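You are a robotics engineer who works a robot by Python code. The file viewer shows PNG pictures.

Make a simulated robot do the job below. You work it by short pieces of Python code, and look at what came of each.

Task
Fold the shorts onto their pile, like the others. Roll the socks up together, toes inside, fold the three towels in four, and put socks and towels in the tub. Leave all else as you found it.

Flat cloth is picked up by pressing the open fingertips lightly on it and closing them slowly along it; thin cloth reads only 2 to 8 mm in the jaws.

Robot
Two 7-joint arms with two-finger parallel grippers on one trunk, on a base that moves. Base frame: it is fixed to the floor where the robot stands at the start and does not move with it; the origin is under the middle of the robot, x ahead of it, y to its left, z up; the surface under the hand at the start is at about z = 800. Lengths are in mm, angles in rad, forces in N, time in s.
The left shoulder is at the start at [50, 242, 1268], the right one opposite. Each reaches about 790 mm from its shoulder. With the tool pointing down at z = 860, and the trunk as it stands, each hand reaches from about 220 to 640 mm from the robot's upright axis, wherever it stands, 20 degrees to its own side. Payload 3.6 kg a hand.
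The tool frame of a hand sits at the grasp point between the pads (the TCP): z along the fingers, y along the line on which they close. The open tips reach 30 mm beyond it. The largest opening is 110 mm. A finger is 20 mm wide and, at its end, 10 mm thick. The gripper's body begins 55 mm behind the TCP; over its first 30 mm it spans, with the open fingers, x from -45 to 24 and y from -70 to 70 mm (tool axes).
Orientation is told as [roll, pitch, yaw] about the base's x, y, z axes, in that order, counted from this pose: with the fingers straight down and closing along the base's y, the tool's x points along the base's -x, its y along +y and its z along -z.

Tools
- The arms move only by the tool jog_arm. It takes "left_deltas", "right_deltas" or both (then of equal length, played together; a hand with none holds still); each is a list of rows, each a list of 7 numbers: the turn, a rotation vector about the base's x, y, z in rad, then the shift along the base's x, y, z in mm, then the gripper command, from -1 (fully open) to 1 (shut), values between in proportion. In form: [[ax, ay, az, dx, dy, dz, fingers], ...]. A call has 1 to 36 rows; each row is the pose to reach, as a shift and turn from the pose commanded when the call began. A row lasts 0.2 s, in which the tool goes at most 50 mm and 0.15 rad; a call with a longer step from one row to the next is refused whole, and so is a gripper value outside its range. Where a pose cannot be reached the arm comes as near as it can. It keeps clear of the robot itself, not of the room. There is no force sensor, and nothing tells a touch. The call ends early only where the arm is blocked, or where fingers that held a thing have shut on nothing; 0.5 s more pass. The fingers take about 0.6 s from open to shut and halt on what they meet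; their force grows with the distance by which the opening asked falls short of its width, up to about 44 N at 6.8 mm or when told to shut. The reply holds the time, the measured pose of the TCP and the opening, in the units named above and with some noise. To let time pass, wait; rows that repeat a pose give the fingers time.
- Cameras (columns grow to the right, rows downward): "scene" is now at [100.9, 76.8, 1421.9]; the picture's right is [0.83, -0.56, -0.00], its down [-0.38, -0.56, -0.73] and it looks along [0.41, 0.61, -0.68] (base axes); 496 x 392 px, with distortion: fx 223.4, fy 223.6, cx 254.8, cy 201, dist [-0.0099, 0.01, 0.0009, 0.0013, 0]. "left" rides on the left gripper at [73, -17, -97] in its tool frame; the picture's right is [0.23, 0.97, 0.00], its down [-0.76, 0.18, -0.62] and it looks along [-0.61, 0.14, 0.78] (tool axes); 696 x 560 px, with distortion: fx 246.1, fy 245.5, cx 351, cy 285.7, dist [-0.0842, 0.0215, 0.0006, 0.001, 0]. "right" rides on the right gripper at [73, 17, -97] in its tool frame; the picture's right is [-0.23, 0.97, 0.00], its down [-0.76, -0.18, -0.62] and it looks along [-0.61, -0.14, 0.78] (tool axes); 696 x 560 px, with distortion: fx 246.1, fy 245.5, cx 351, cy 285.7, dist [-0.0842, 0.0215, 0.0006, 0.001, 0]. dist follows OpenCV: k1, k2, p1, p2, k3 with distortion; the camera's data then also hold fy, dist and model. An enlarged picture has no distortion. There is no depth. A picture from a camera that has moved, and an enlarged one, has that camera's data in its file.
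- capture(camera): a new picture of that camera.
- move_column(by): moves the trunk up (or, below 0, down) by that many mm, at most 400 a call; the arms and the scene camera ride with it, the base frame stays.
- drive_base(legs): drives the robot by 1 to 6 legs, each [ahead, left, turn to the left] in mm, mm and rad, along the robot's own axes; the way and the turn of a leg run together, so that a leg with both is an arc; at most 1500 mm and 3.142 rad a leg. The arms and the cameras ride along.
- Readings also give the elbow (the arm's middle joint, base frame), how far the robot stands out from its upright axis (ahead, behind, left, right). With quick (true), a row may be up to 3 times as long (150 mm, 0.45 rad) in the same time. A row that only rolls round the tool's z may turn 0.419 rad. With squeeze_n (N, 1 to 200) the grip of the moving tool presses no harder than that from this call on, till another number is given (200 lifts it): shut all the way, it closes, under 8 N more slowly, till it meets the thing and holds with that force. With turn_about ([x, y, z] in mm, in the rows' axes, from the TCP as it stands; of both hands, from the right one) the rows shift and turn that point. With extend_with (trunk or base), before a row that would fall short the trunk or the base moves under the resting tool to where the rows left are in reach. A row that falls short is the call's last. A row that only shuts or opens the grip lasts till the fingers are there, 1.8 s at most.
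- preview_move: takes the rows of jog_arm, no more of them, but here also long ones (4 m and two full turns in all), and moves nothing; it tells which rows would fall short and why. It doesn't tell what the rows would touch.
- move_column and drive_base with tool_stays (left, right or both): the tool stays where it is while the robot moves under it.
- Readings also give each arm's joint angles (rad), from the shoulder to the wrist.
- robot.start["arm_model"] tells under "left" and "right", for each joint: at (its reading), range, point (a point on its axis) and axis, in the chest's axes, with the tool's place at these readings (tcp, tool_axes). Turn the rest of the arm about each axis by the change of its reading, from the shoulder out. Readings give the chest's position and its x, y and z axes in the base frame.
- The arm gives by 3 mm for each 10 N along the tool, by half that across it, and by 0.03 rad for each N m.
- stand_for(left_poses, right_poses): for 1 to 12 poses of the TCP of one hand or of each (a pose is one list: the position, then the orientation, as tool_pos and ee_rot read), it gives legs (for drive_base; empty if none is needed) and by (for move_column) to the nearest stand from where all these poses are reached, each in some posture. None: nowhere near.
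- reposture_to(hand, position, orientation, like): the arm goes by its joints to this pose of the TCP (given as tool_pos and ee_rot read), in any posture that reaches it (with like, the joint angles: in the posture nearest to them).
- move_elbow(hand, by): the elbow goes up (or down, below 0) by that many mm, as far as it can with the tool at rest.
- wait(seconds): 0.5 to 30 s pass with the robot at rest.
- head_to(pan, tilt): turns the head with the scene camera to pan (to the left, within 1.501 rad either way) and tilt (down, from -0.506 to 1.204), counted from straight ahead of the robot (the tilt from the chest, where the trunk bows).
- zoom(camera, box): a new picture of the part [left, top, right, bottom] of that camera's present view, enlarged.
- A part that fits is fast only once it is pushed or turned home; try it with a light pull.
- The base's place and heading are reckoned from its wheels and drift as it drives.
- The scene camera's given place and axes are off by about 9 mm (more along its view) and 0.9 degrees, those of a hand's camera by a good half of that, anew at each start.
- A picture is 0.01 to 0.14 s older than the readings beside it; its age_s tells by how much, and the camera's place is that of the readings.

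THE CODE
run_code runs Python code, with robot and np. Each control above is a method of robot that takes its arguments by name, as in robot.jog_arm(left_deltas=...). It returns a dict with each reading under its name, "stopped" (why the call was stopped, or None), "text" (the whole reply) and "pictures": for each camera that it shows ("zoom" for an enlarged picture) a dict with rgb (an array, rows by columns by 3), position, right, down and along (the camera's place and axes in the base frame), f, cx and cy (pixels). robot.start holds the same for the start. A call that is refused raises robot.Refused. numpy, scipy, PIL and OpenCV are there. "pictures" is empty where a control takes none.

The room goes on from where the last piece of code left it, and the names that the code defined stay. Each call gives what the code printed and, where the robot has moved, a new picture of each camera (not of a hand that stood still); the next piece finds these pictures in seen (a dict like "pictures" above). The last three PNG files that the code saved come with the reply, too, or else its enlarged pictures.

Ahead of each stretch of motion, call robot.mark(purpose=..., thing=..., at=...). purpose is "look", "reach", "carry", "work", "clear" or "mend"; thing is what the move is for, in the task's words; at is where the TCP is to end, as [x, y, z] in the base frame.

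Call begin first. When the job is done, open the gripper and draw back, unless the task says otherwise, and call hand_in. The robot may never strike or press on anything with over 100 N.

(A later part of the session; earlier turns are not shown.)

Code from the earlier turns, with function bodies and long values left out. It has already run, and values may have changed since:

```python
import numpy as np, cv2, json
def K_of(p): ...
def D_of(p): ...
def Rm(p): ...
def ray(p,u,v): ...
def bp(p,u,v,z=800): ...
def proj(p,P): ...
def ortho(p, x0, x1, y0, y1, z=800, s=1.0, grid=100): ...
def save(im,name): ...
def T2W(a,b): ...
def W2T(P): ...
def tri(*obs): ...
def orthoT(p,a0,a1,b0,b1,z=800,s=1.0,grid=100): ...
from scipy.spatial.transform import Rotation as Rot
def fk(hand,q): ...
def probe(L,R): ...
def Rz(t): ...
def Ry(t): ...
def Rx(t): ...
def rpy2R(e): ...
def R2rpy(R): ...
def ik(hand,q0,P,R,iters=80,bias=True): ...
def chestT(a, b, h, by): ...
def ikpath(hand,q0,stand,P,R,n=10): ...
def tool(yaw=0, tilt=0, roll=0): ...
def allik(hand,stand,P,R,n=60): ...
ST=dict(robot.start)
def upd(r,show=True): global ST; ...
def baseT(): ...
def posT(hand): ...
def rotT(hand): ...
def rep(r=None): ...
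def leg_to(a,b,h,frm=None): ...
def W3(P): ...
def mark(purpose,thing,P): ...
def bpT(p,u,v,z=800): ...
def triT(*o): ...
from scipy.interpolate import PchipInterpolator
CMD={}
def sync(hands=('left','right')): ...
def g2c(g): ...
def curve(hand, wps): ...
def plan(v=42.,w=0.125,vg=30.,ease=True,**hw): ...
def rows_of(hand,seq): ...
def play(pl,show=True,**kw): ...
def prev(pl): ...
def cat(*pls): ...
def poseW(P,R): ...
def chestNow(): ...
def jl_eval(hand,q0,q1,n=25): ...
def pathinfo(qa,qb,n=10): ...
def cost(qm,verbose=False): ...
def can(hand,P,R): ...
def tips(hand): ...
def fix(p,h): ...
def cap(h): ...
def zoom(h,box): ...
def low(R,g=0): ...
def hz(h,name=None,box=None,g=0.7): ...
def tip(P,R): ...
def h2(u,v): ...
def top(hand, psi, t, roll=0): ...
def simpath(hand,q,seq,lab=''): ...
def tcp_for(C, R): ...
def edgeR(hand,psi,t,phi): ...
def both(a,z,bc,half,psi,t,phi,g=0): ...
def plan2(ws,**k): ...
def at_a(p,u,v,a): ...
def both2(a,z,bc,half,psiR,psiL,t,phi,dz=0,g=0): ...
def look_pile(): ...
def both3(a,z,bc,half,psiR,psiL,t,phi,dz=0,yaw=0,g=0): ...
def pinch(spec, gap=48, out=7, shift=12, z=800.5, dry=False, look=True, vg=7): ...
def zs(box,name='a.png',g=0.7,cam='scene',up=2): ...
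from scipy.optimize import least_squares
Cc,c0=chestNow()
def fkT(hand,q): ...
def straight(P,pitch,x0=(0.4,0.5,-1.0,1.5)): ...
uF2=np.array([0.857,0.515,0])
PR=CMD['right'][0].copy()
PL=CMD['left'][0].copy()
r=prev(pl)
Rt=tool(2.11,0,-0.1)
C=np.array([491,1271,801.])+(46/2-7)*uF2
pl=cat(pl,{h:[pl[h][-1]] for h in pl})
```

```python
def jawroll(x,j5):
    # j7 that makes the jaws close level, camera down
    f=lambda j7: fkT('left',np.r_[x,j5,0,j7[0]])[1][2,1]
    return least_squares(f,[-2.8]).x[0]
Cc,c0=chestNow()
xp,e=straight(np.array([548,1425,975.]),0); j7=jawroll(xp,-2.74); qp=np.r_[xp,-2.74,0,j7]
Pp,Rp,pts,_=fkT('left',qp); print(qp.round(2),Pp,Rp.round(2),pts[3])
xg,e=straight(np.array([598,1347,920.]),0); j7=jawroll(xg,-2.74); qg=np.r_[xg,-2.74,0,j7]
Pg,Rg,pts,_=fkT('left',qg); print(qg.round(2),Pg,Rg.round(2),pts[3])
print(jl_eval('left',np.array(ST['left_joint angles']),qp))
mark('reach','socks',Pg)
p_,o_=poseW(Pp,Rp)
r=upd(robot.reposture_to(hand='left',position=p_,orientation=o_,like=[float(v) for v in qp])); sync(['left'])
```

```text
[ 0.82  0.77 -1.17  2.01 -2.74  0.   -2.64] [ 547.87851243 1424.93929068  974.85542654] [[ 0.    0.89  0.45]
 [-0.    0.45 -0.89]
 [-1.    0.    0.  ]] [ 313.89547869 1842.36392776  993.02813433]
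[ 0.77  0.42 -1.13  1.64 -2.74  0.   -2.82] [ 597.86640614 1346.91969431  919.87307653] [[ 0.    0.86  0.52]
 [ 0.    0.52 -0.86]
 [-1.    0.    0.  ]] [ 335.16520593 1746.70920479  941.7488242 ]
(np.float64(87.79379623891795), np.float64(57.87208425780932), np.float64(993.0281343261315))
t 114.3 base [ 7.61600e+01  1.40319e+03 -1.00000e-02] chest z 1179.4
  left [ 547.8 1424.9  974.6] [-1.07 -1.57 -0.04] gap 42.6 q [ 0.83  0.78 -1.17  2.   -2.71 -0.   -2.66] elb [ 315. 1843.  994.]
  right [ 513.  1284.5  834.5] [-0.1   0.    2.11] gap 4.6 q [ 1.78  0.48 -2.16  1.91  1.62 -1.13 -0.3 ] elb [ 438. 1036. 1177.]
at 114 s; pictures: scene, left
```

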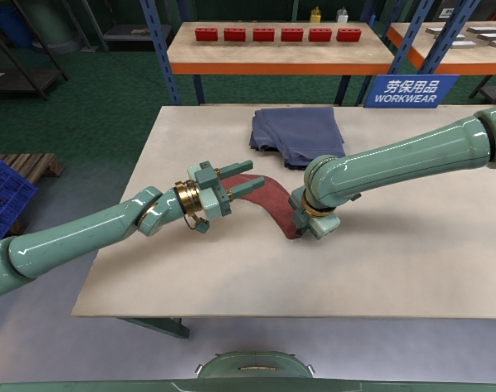

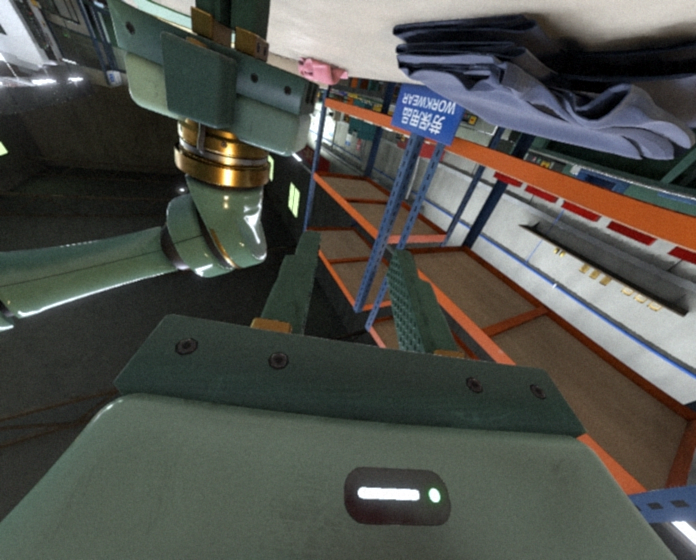

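```python
def spose(P,pitch=0):
    x,e=straight(np.array(P,float),pitch); j7=jawroll(x,-2.74); p,r,_,_=fkT('left',np.r_[x,-2.74,0,j7]); return np.array(P,float),r
mark('work','socks',[603,1338,977])
Rt=tool(2.11)
a1=spose([550,1423,955]); a2=spose([556,1414,920])
pl=plan(right=[([540,1300,895],Rt,0),([603,1338,977],Rt,0)],left=[(a1[0],a1[1],48),(a2[0],a2[1],52)],v=28)
r=prev(pl)
if 'every row' in r['text']:
    play(pl); z=zs([170,110,370,270]); hz('left',box=[200,20,520,340],g=0.55)
```

```text
8 rows: every row is in reach
t 116.8 base [ 7.61600e+01  1.40319e+03 -1.00000e-02] chest z 1179.3
  left [ 556.5 1413.8  919.9] [ 2.25 -1.56  3.03] gap 51.6 q [ 0.6   0.63 -1.03  1.88 -2.82 -0.   -2.77] elb [ 284. 1808.  942.]
  right [ 602.8 1337.2  976.7] [-0.   -0.    2.11] gap 4.6 q [ 1.98  0.27 -1.98  1.47  2.3  -1.51 -0.57] elb [ 451. 1102. 1244.]
  err right [-0.2 -0.8 -0.3] 0.003
  err left [ 0.5 -0.2 -0.1] 0.006
at 117 s; pictures: scene, right, left, a.png, left_z.png
```

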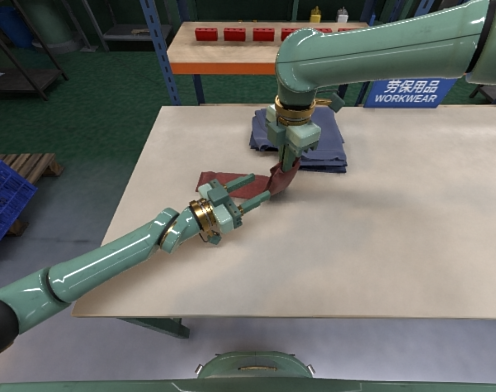

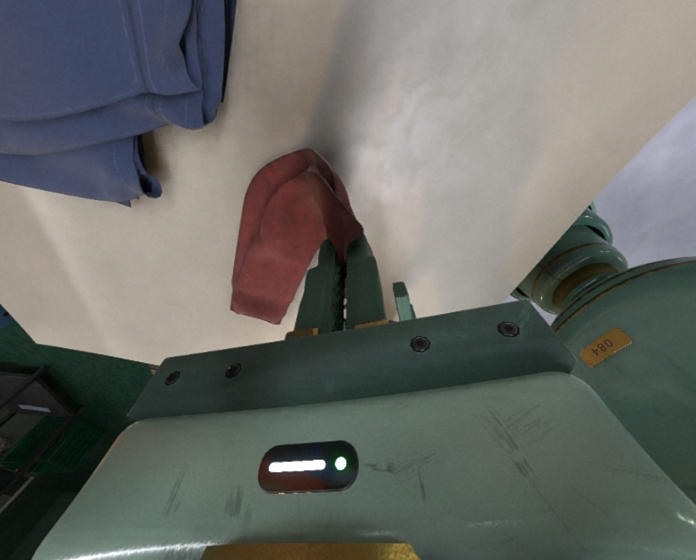

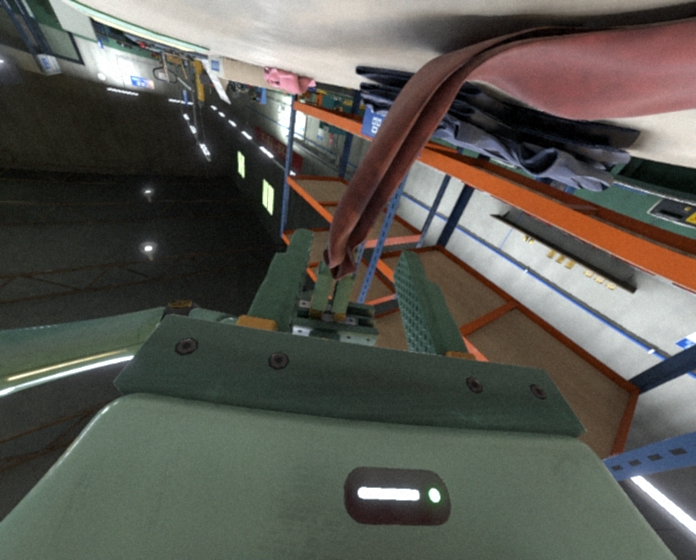

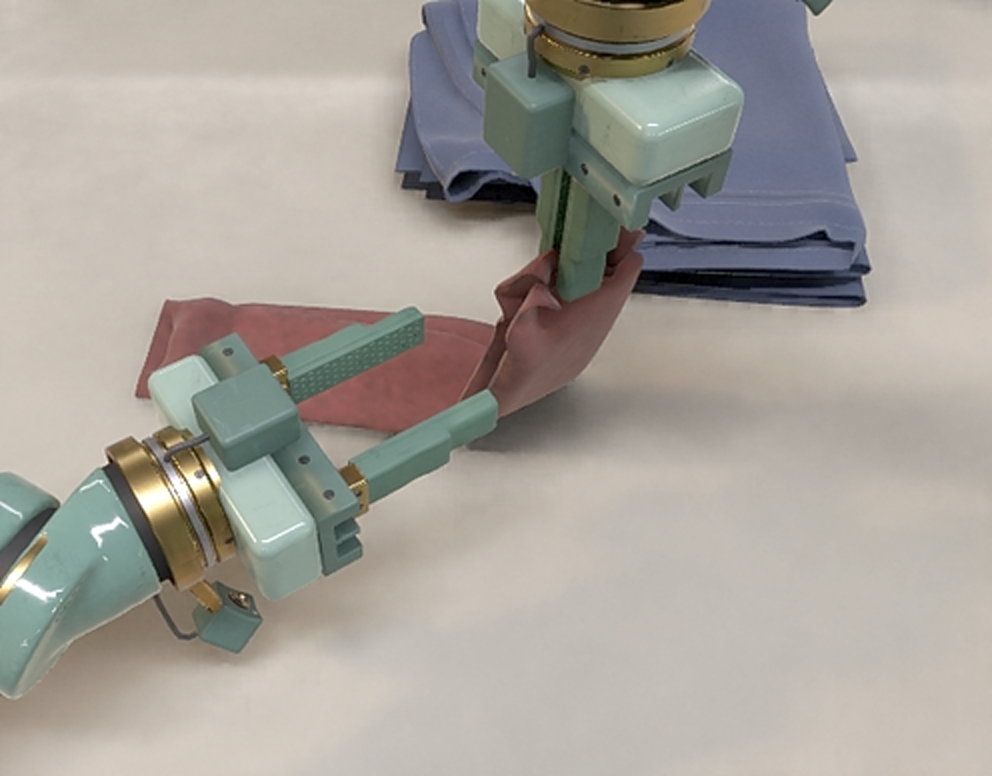

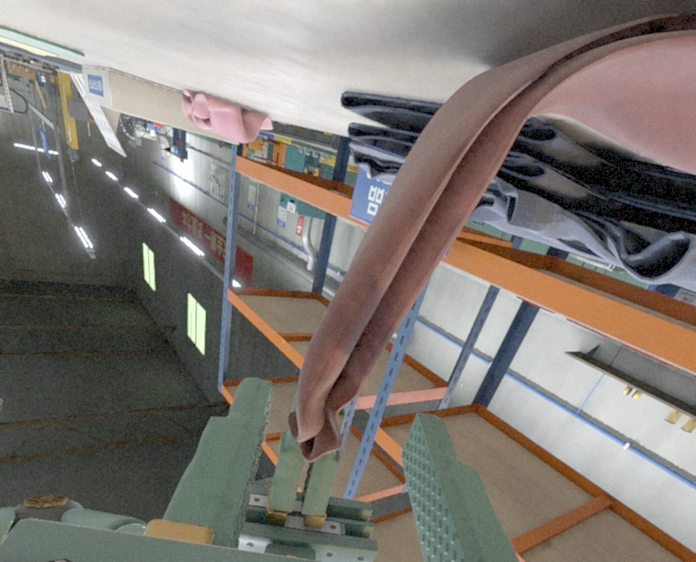

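```python
mark('reach','socks',[599,1346,926])
a3=spose([599,1346,926])
pl=plan(left=[(a3[0],a3[1],52),(a3[0],a3[1],0)],v=22,vg=14); pl=cat(pl,{h:[pl[h][-1]] for h in pl})
r=prev(pl)
if 'every row' in r['text']:
    play(pl); z=zs([220,110,340,220]); hz('left',box=[200,20,520,340],g=0.55)
    seq=[(CMD['left'][0],CMD['left'][1]@Rz(-x),0) for x in np.arange(0.33,11.3,0.33)]
    print(robot.preview_move(left_deltas=rows_of('left',seq))['text'])
```

```text
10 rows: every row is in reach
t 120.3 base [ 7.61600e+01  1.40319e+03 -1.00000e-02] chest z 1179.3
  left [ 598.4 1345.5  926.7] [ 2.   -1.57 -3.04] gap 4.1 q [ 0.79  0.43 -1.14  1.66 -2.79  0.   -2.75] elb [ 340. 1748.  946.]
  right [ 603.7 1337.6  977. ] [-0.01 -0.    2.11] gap 4.6 q [ 1.98  0.27 -1.98  1.47  2.3  -1.51 -0.57] elb [ 451. 1102. 1244.]
  err left [-0.6 -0.5  0.7] 0.004
left hand would fall short: row 10, 11, 12, 13, 14, 15, 16, 17, 18, 29, 30, 31, 32, 33, 34 (row 10: joint 5, 7 at its end (1 is at the shoulder); short by 1.0 mm and 2.635 rad; another posture of the arm reaches the last pose; with extend_with the robot looks for a place from which the rows are in reach)
at 120 s; pictures: scene, left, a.png, left_z.png
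```

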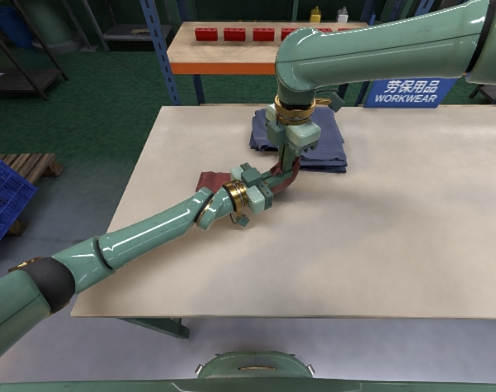

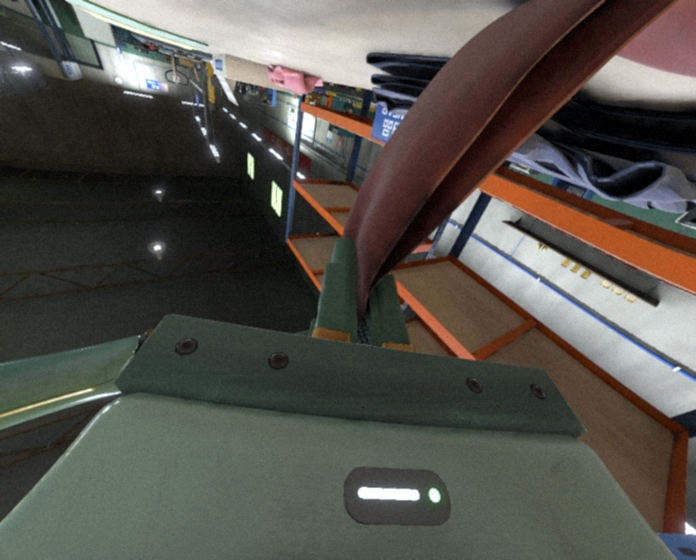

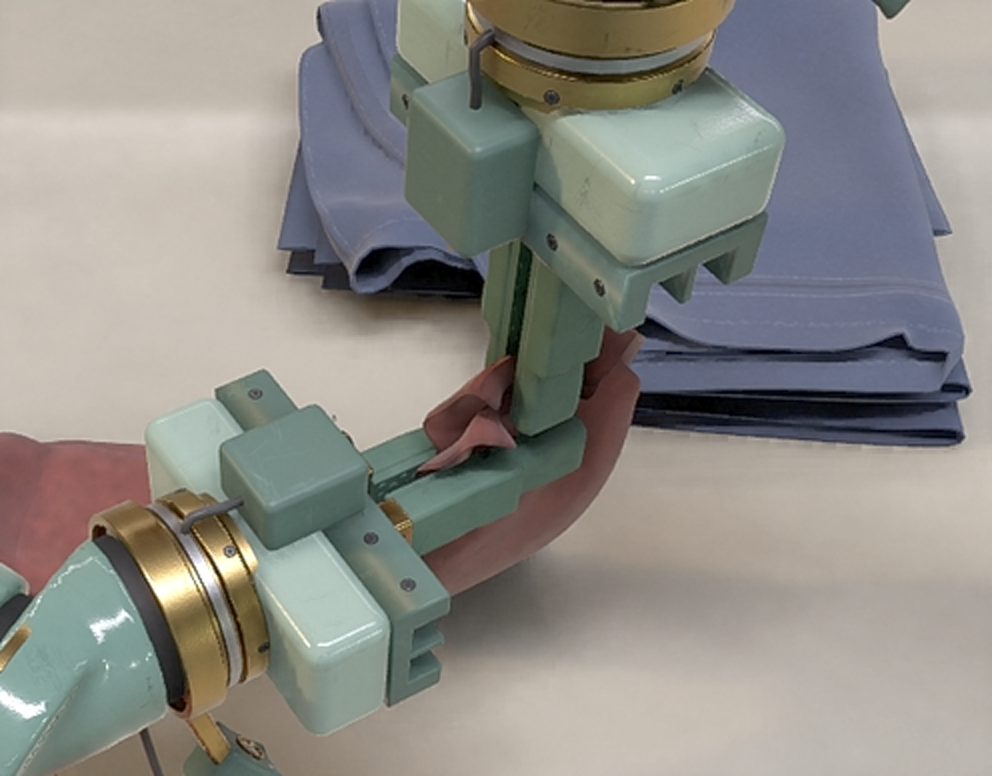

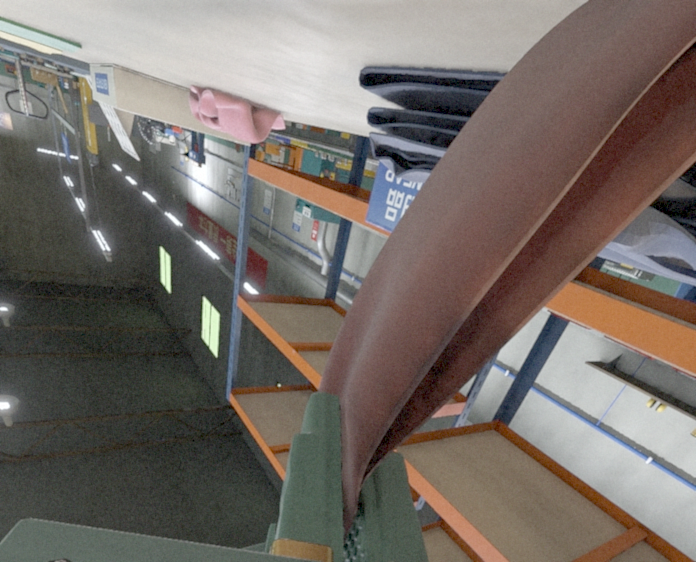

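```python
mark('clear','socks',[661,1243,1010])
PR=CMD['right'][0].copy()
pl=plan(right=[(PR+[0,0,2],None,24),(PR+[8,-13,45],None,36),([661,1243,1015],None,60)],v=35,vg=14); play(pl,False)
def twirl(Ps,dth,pitches=None,step=0.14,g=0,dry=False):
    # roll by dth about the level straight wrist while the TCP follows Ps
    global Cc,c0
    Cc,c0=chestNow(); q=np.array(ST['left_joint angles']); P0,R0c,_=CMD['left']
    p0=-np.arcsin(R0c[2,2]); x,e=straight(P0,p0,q[:4])
    Rb=fkT('left',np.r_[x,0,0,0])[1]; M=Rb.T@R0c; s0=-np.arctan2(M[1,0],M[0,0])
    N=int(np.ceil(abs(dth)/step)); kn=np.linspace(0,1,len(Ps)+1); f=PchipInterpolator(kn,np.vstack([P0]+list(Ps)))
    pit=[p0]+list(pitches if pitches is not None else [p0]*len(Ps)); seq=[]
    for u in np.linspace(0,1,N+1)[1:]:
        x,e=straight(f(u),np.interp(u,kn,pit),x); seq.append((f(u),fkT('left',np.r_[x,0,0,0])[1]@Rz(-(s0+u*dth)),g))
    pl={'left':seq}; r=prev(pl)
    if 'every row' in r['text'] and not dry: play(pl)
    return pl
mark('work','socks',[618,1378,922])
twirl([[618,1378,922]],3.0)
z=zs([190,110,340,230]); hz('right',box=[180,100,500,360],g=0.6);
```

```text
22 rows: every row is in reach
t 127.6 base [ 7.61600e+01  1.40319e+03 -1.00000e-02] chest z 1178.6
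  left [ 618.  1378.8  921.3] [-1.57  1.44  0.6 ] gap 3.8 q [ 0.58  0.35 -0.82  1.65 -1.69  0.24 -1.14] elb [ 298. 1732.  912.]
  right [ 661.3 1242.8 1014.8] [0.   0.   2.11] gap 60.6 q [ 2.    0.41 -1.95  1.27  2.4  -1.67 -0.82] elb [ 439. 1061. 1246.]
  err left [-0.   0.8 -0.7] 0.006
at 128 s; pictures: scene, right, left, a.png, right_z.png
```

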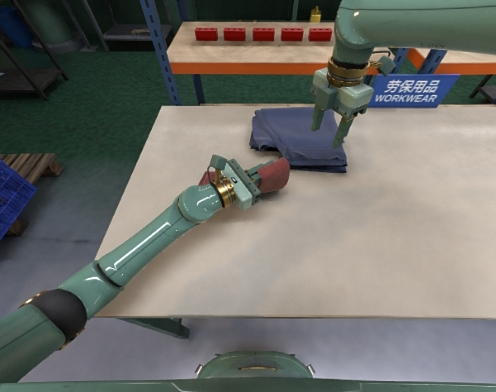

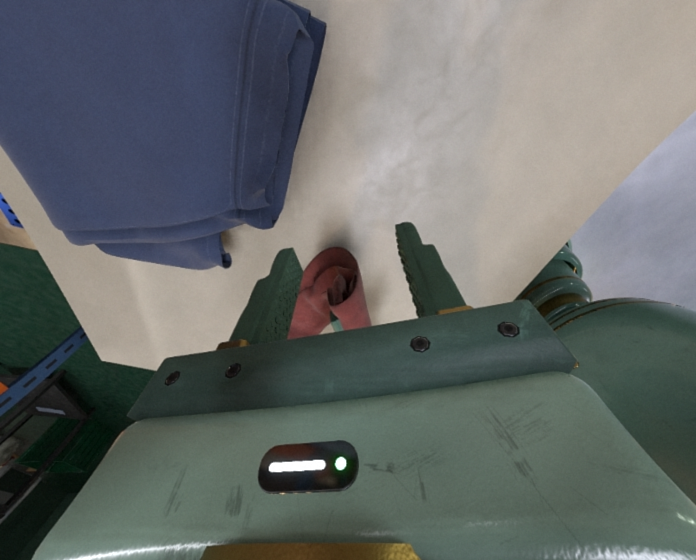

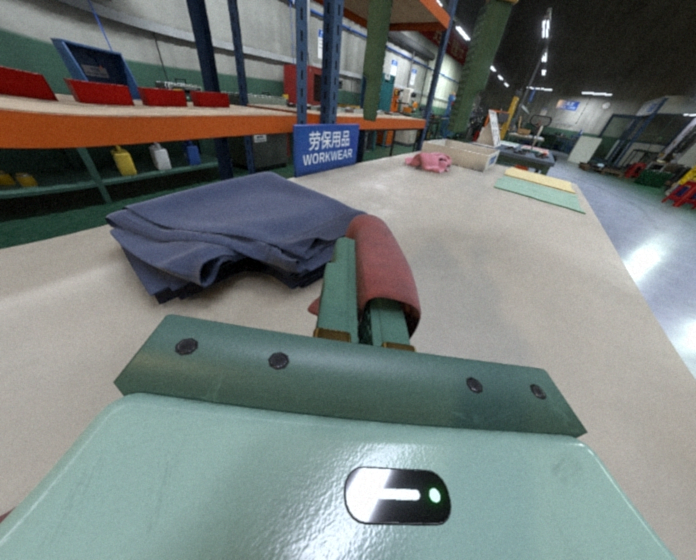

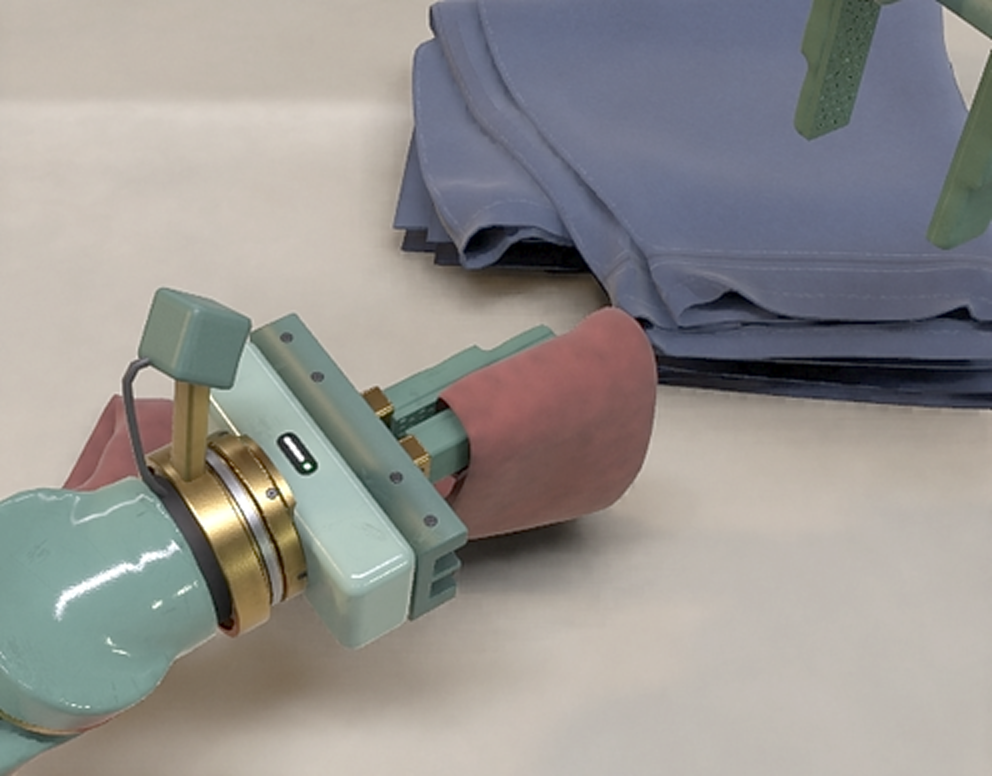

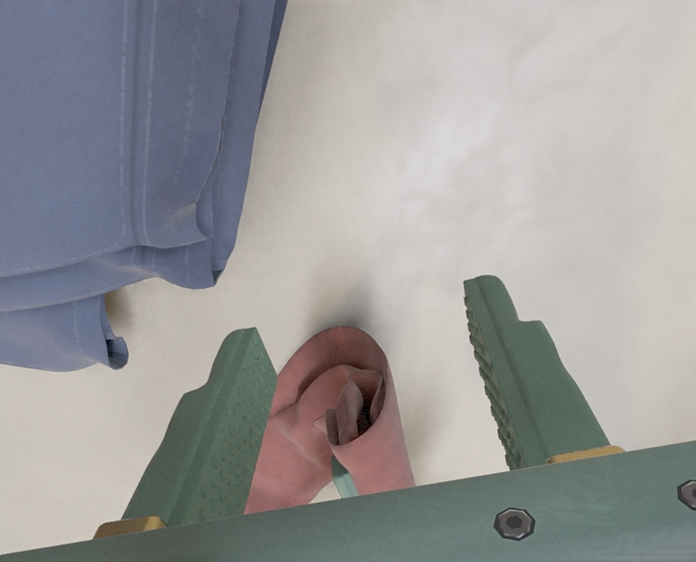

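```python
mark('work','socks',[632,1432,922])
twirl([[632,1432,922]],3.0)
z=zs([170,110,320,230]); hz('right',box=[180,100,500,360],g=0.6);
```

```text
22 rows: every row is in reach
t 133.2 base [ 7.61600e+01  1.40319e+03 -1.00000e-02] chest z 1178.9
  left [ 632.2 1432.4  922.2] [ 1.58 -1.3  -2.45] gap 3.8 q [ 0.31  0.02 -0.22  1.69 -2.07  0.79  1.53] elb [ 232. 1643.  873.]
  right [ 661.3 1242.7 1014.8] [0.   0.   2.11] gap 60.6 q [ 2.    0.41 -1.95  1.27  2.4  -1.67 -0.82] elb [ 439. 1061. 1246.]
  err left [0.2 0.4 0.2] 0.006
at 134 s; pictures: scene, left, a.png, right_z.png
```

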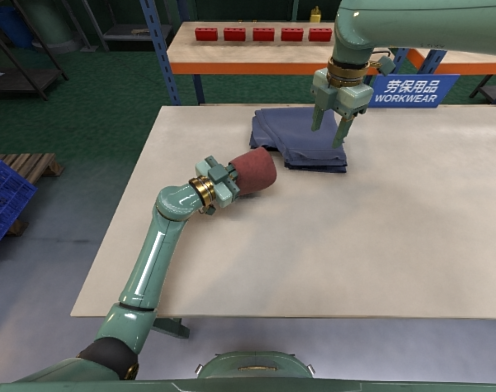

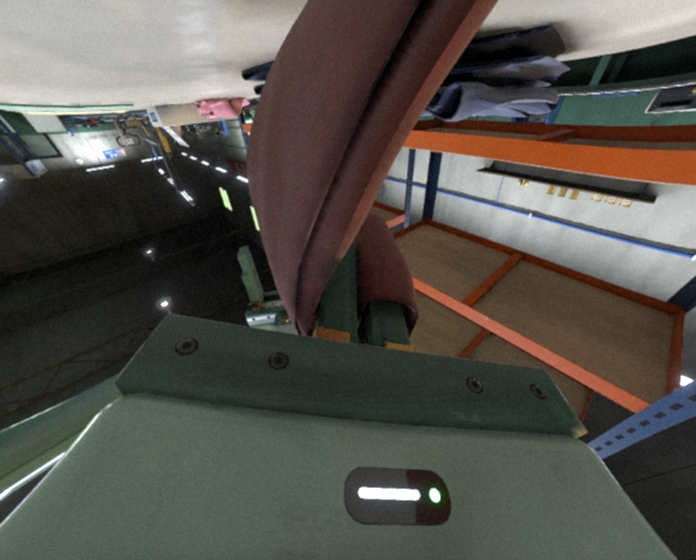

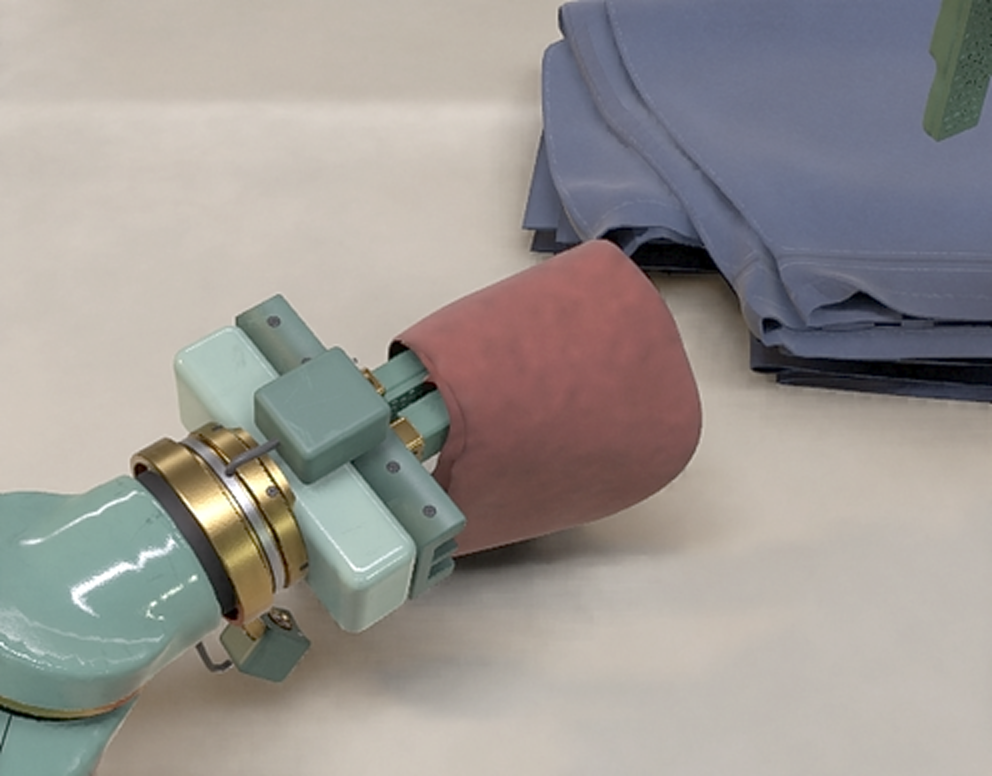

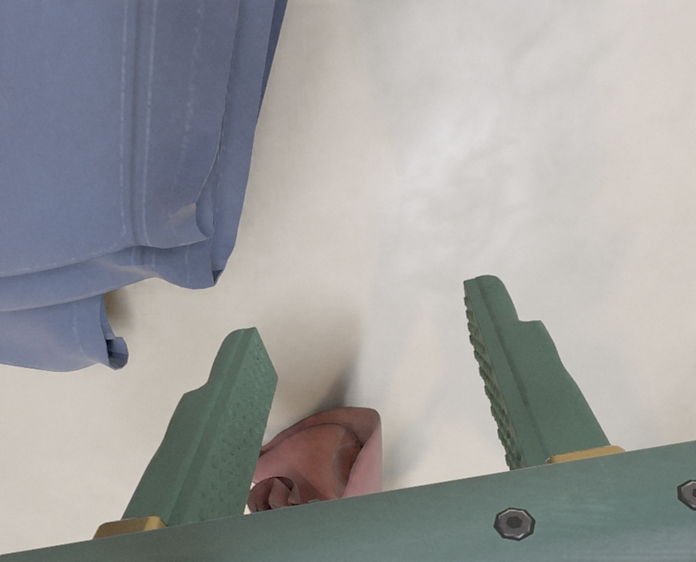

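```python
Cc,c0=chestNow(); q0=np.array(ST['left_joint angles'])
def simline(q0,q1,n=7):
    for s in np.linspace(0,1,n):
        p,r,pts,_=fkT('left',q0+(q1-q0)*s); cam=p+r@np.array([88,-17,-97])
        print(p.round(),'head',np.degrees(np.arctan2(r[1,2],r[0,2])).round(),'pitch',np.degrees(-np.arcsin(r[2,2])).round(),'x',r[:,0].round(2),'elb',pts[3].round(),'camz',cam[2].round())
x,e=straight(np.array([595,1488,925.]),0.3); print(x,e)
qn=np.r_[x,-0.2,0,2.3]
simline(q0,qn)
```

```text
[ 1.26021462  0.89961383 -1.62381833  1.87792949] 6.821210263296962e-13
[ 632. 1432.  923.] head -50.0 pitch -0.0 x [ 0.21  0.17 -0.96] elb [ 232. 1643.  873.] camz 833.0
[ 616. 1389.  991.] head -60.0 pitch -8.0 x [ 0.24 -0.02 -0.97] elb [ 276. 1682.  890.] camz 889.0
[ 591. 1363. 1022.] head -69.0 pitch -10.0 x [ 0.12 -0.14 -0.98] elb [ 313. 1722.  917.] camz 918.0
[ 574. 1358. 1022.] head -74.0 pitch -8.0 x [-0.1  -0.16 -0.98] elb [ 341. 1761.  953.] camz 925.0
[ 571. 1376. 1000.] head -74.0 pitch -2.0 x [-0.36 -0.13 -0.92] elb [ 357. 1799.  993.] camz 922.0
[ 581. 1419.  965.] head -69.0 pitch 7.0 x [-0.61 -0.14 -0.78] elb [ 360. 1836. 1036.] camz 918.0
[ 595. 1488.  925.] head -61.0 pitch 17.0 x [-0.79 -0.25 -0.56] elb [ 349. 1870. 1077.] camz 918.0
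at 134 s; pictures: none, as the robot has not moved
```

```python
P0,R0c,_=CMD['left']; q=q0.copy()
for sgn in (1,-1):
    q=q0.copy()
    for k in range(9):
        j3=q0[2]+sgn*-0.11*k
        def f(y):
            qq=np.r_[y[:2],j3,y[2:]]; p,r,_,_=fkT('left',qq); return np.r_[p-P0,300*Rot.from_matrix(r@R0c.T).as_rotvec()]
        o=least_squares(f,np.r_[q[:2],q[3:]]); q=np.r_[o.x[:2],j3,o.x[2:]]
        print(sgn,q.round(2),fkT('left',q)[2][3].round())
```

```text
1 [ 0.32  0.02 -0.22  1.69 -2.07  0.79  1.54] [ 233. 1644.  873.]
1 [ 0.35  0.13 -0.33  1.69 -1.98  0.66  1.63] [ 241. 1674.  876.]
1 [ 0.39  0.23 -0.44  1.69 -1.89  0.53  1.71] [ 252. 1702.  884.]
1 [ 0.44  0.31 -0.55  1.69 -1.81  0.4   1.79] [ 263. 1726.  894.]
1 [ 0.49  0.39 -0.66  1.69 -1.74  0.29  1.86] [ 275. 1746.  905.]
1 [ 0.56  0.46 -0.77  1.69 -1.67  0.18  1.92] [ 288. 1763.  918.]
1 [ 0.63  0.51 -0.88  1.69 -1.59  0.08  1.97] [ 300. 1777.  932.]
1 [ 0.7   0.56 -0.99  1.69 -1.67 -0.02  2.16] [ 313. 1788.  946.]
1 [ 0.77  0.59 -1.1   1.69 -1.52 -0.11  2.12] [ 324. 1796.  961.]
-1 [ 0.32  0.02 -0.22  1.69 -2.07  0.79  1.54] [ 233. 1644.  873.]
-1 [ 0.3  -0.09 -0.11  1.69 -2.17  0.93  1.44] [ 227. 1612.  873.]
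-1 [ 0.29 -0.21 -0.    1.69 -2.27  1.07  1.34] [ 224. 1580.  878.]
-1 [ 0.3  -0.32  0.11  1.69 -2.38  1.2   1.23] [ 224. 1549.  886.]
-1 [ 0.31 -0.43  0.22  1.69 -2.48  1.33  1.13] [ 227. 1521.  898.]
-1 [ 0.35 -0.52  0.33  1.69 -2.59  1.44  1.02] [ 233. 1497.  911.]
-1 [ 0.39 -0.61  0.44  1.69 -2.69  1.54  0.92] [ 239. 1476.  926.]
-1 [ 0.43 -0.68  0.55  1.69 -2.78  1.63  0.83] [ 247. 1460.  941.]
-1 [ 0.49 -0.74  0.66  1.69 -2.87  1.71  0.74] [ 255. 1446.  956.]
at 134 s; pictures: none, as the robot has not moved
```

```python
mark('work','socks',[595,1488,925])
r=upd(robot.move_elbow(hand='left',by=69)); sync(['left'])
Cc,c0=chestNow(); q0=np.array(ST['left_joint angles'])
x,e=straight(np.array([598,1485,925.]),0.3)
qn=np.r_[x,0.7,0,2.2]
simline(q0,qn)
```

```text
t 135.6 base [ 7.61600e+01  1.40319e+03 -1.00000e-02] chest z 1178.2
  left [ 631.7 1432.3  921.8] [ 1.57 -1.3  -2.44] gap 3.8 q [ 0.66  0.54 -0.94  1.7  -1.92  0.02  2.34] elb [ 306. 1784.  939.]
  right [ 661.3 1242.8 1014.5] [0.   0.   2.11] gap 60.6 q [ 2.    0.41 -1.95  1.27  2.4  -1.68 -0.82] elb [ 439. 1061. 1246.]
[ 631. 1433.  922.] head -50.0 pitch -0.0 x [ 0.21  0.17 -0.96] elb [ 306. 1784.  939.] camz 833.0
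[ 623. 1426.  931.] head -54.0 pitch 1.0 x [-0.05 -0.   -1.  ] elb [ 323. 1798.  960.] camz 846.0
[ 615. 1426.  935.] head -57.0 pitch 4.0 x [-0.33 -0.14 -0.93] elb [ 336. 1812.  982.] camz 865.0
[ 609. 1433.  936.] head -60.0 pitch 7.0 x [-0.6  -0.25 -0.76] elb [ 346. 1827. 1006.] camz 890.0
[ 604. 1445.  933.] head -61.0 pitch 10.0 x [-0.79 -0.34 -0.5 ] elb [ 352. 1840. 1030.] camz 920.0
[ 601. 1463.  929.] head -61.0 pitch 13.0 x [-0.88 -0.44 -0.18] elb [ 354. 1854. 1054.] camz 952.0
[ 598. 1485.  925.] head -61.0 pitch 17.0 x [-0.84 -0.53  0.16] elb [ 353. 1867. 1077.] camz 984.0
at 136 s; pictures: scene
```

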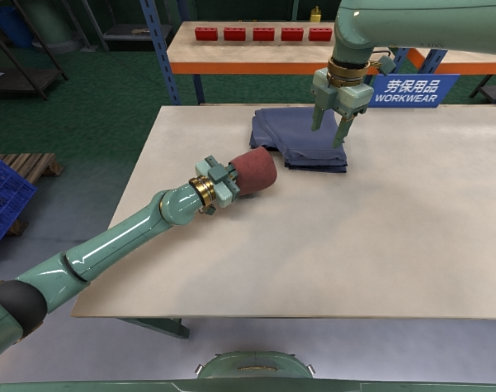

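```python
def goq(hand,q):
    global Cc,c0
    Cc,c0=chestNow(); P,R,_,_=fkT(hand,q); p_,o_=poseW(P,R)
    r=upd(robot.reposture_to(hand=hand,position=p_,orientation=o_,like=[float(v) for v in q])); sync([hand])
qn=np.r_[x,1.2,0,2.3]
goq('left',qn)
z=zs([150,110,300,230]); hz('left',box=[200,100,520,360],g=0.6);
```

```text
Traceback (most recent call last):
  File "code75", line 7, in <module>
    goq('left',qn)
    ~~~^^^^^^^^^^^
  File "code75", line 5, in goq
    r=upd(robot.reposture_to(hand=hand,position=p_,orientation=o_,like=[float(v) for v in q])); sync([hand])
          ~~~~~~~~~~~~~~~~~~^^^^^^^^^^^^^^^^^^^^^^^^^^^^^^^^^^^^^^^^^^^^^^^^^^^^^^^^^^^^^^^^^
Refused: it found no way there; nothing moved
at 138 s; pictures: scene
```

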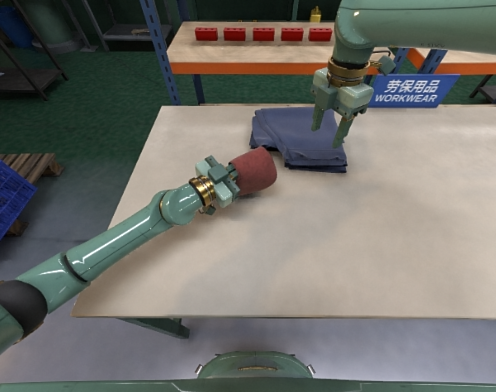

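```python
for Ps,dth,pit in [([[598,1485,925]],2.4,[0.3]),([[598,1485,922]],2.4,[0.0]),([[605,1480,922]],2.4,[0.15]),([[632,1432,922]],2.4,[0.0])]:
    pl=twirl(Ps,dth,pit,dry=True)
```

```text
18 rows: every row is in reach
18 rows: every row is in reach
18 rows: every row is in reach
18 rows: every row is in reach
at 141 s; pictures: scene
```

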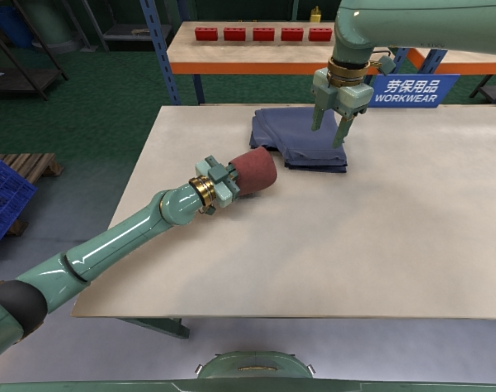

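```python
mark('work','socks',[598,1485,925])
pl=twirl([[598,1485,925]],2.4,[0.3])
z=zs([150,110,300,230]); hz('left',box=[200,100,520,360],g=0.6);
```

```text
18 rows: every row is in reach
t 145.5 base [ 7.61600e+01  1.40319e+03 -1.00000e-02] chest z 1178.0
  left [ 598.9 1485.   925.9] [-1.27  0.13  0.55] gap 3.8 q [ 1.28  0.89 -1.64  1.87 -0.15 -0.01  3.03] elb [ 353. 1868. 1079.]
  right [ 661.4 1242.7 1014.7] [0.   0.   2.11] gap 60.6 q [ 2.    0.41 -1.95  1.28  2.4  -1.68 -0.82] elb [ 439. 1061. 1246.]
  err left [0.9 0.  0.9] 0.005
at 146 s; pictures: scene, left, a.png, left_z.png
```

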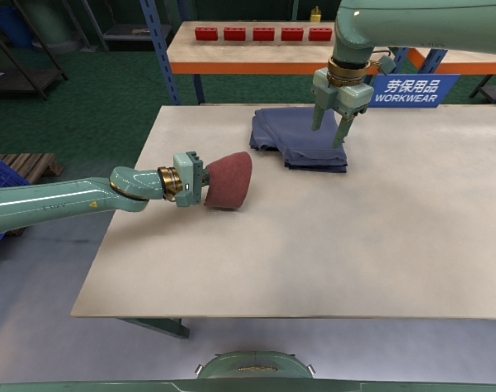

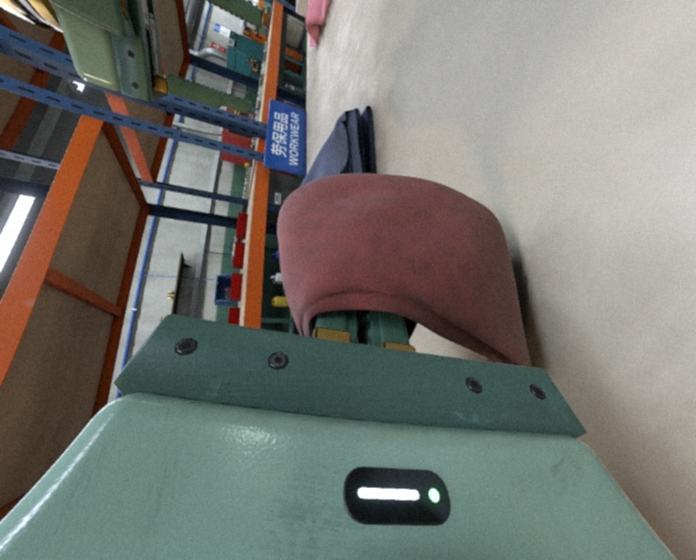

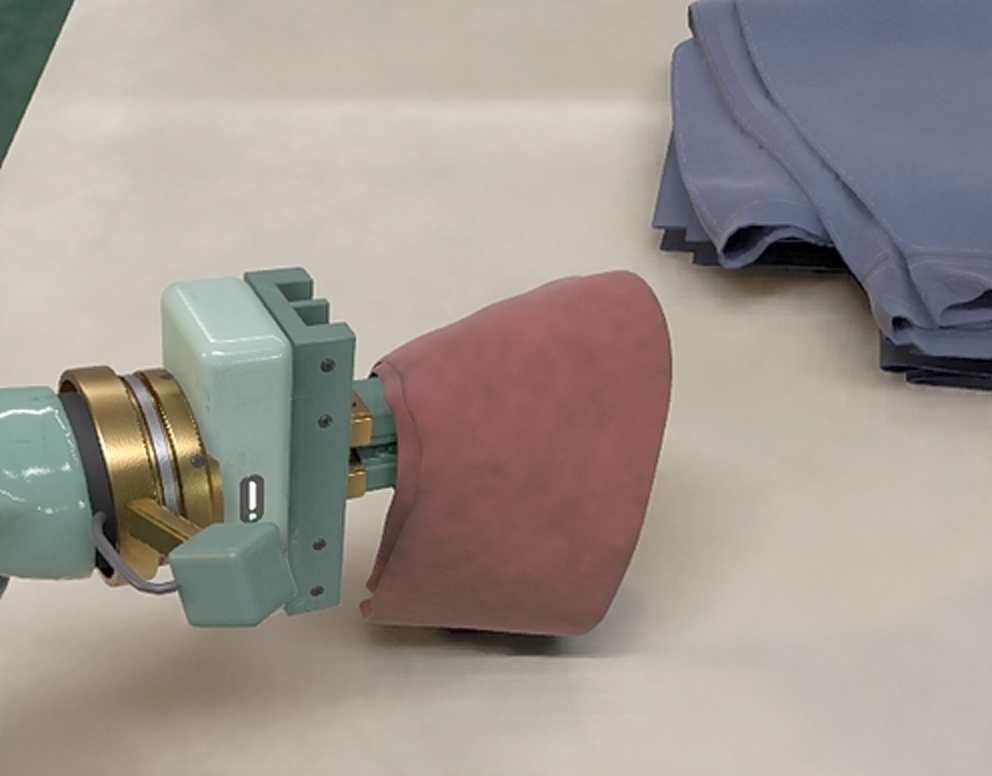

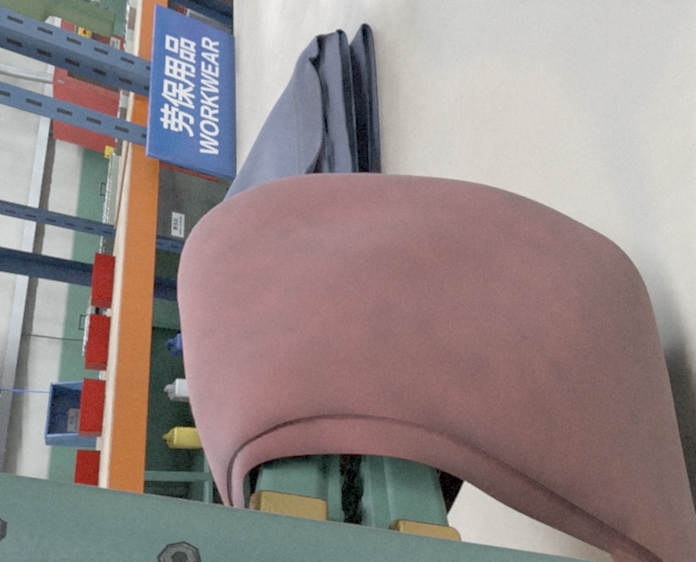

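```python
mark('work','socks',[600,1485,920])
pl=twirl([[602,1488,920]],2.9,[0.3])
z=zs([150,110,300,230]); hz('left',box=[200,100,520,360],g=0.6);
```

```text
21 rows: every row is in reach
t 150.6 base [ 7.61600e+01  1.40319e+03 -1.00000e-02] chest z 1177.2
  left [ 603.1 1487.4  921.2] [ 1.26  0.09 -2.64] gap 3.8 q [ 1.27  0.88 -1.63  1.86  2.75  0.    3.03] elb [ 354. 1867. 1076.]
  right [ 661.3 1242.8 1014.8] [0.   0.   2.11] gap 60.6 q [ 2.    0.41 -1.95  1.28  2.4  -1.68 -0.82] elb [ 439. 1061. 1245.]
  err left [ 1.1 -0.6  1.2] 0.008
at 151 s; pictures: scene, left, a.png, left_z.png
```

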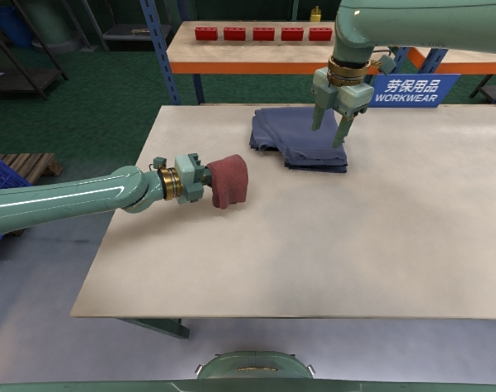

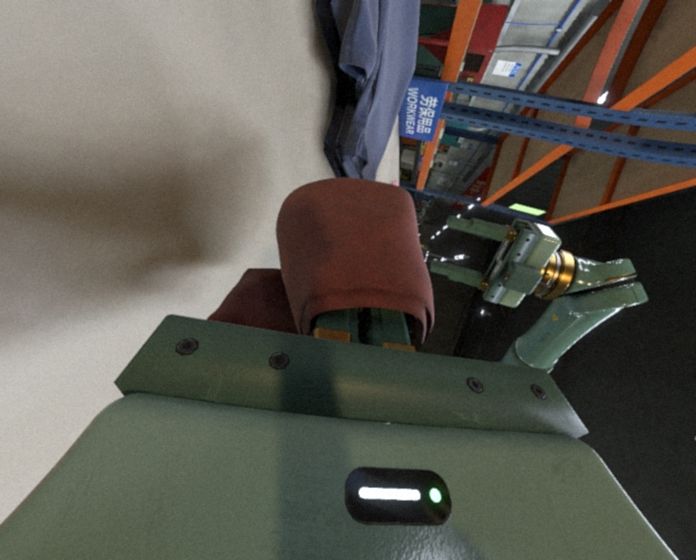

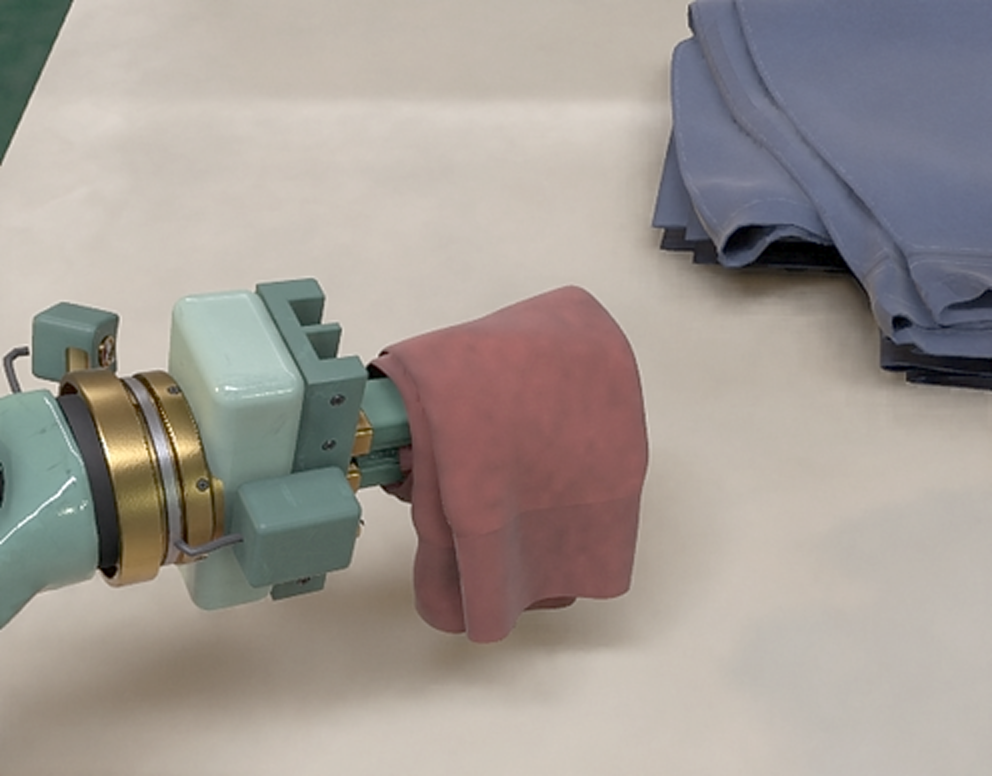

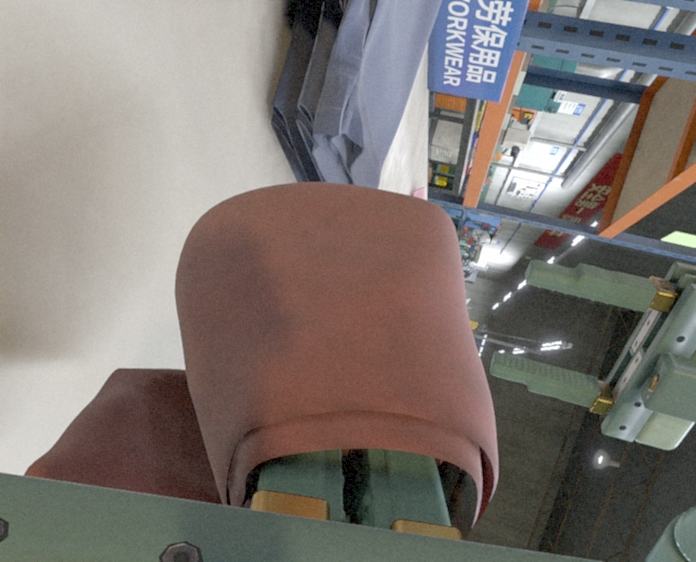

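```python
mark('carry','socks',[745,640,863])
r=upd(robot.drive_base(legs=[leg_to(205,570,0.0)])); sync()
c=cap('scene'); save(orthoT(c,300,1100,-200,1100,z=800,s=0.9),'a.png'); z=zs([170,110,320,230],'b.png')
```

```text
t 179.1 base [ 2.1289e+02  5.9041e+02 -1.0000e-02] chest z 1177.1
  left [734.7 670.4 920.7] [ 1.26  0.09 -2.65] gap 3.8 q [ 1.27  0.88 -1.63  1.86  2.75  0.    3.02] elb [ 487. 1051. 1075.]
  right [ 792.8  425.  1014.7] [0.   0.   2.11] gap 60.6 q [ 2.    0.41 -1.95  1.28  2.4  -1.68 -0.82] elb [ 571.  245. 1245.]
at 180 s; pictures: scene, right, left, a.png, b.png
```

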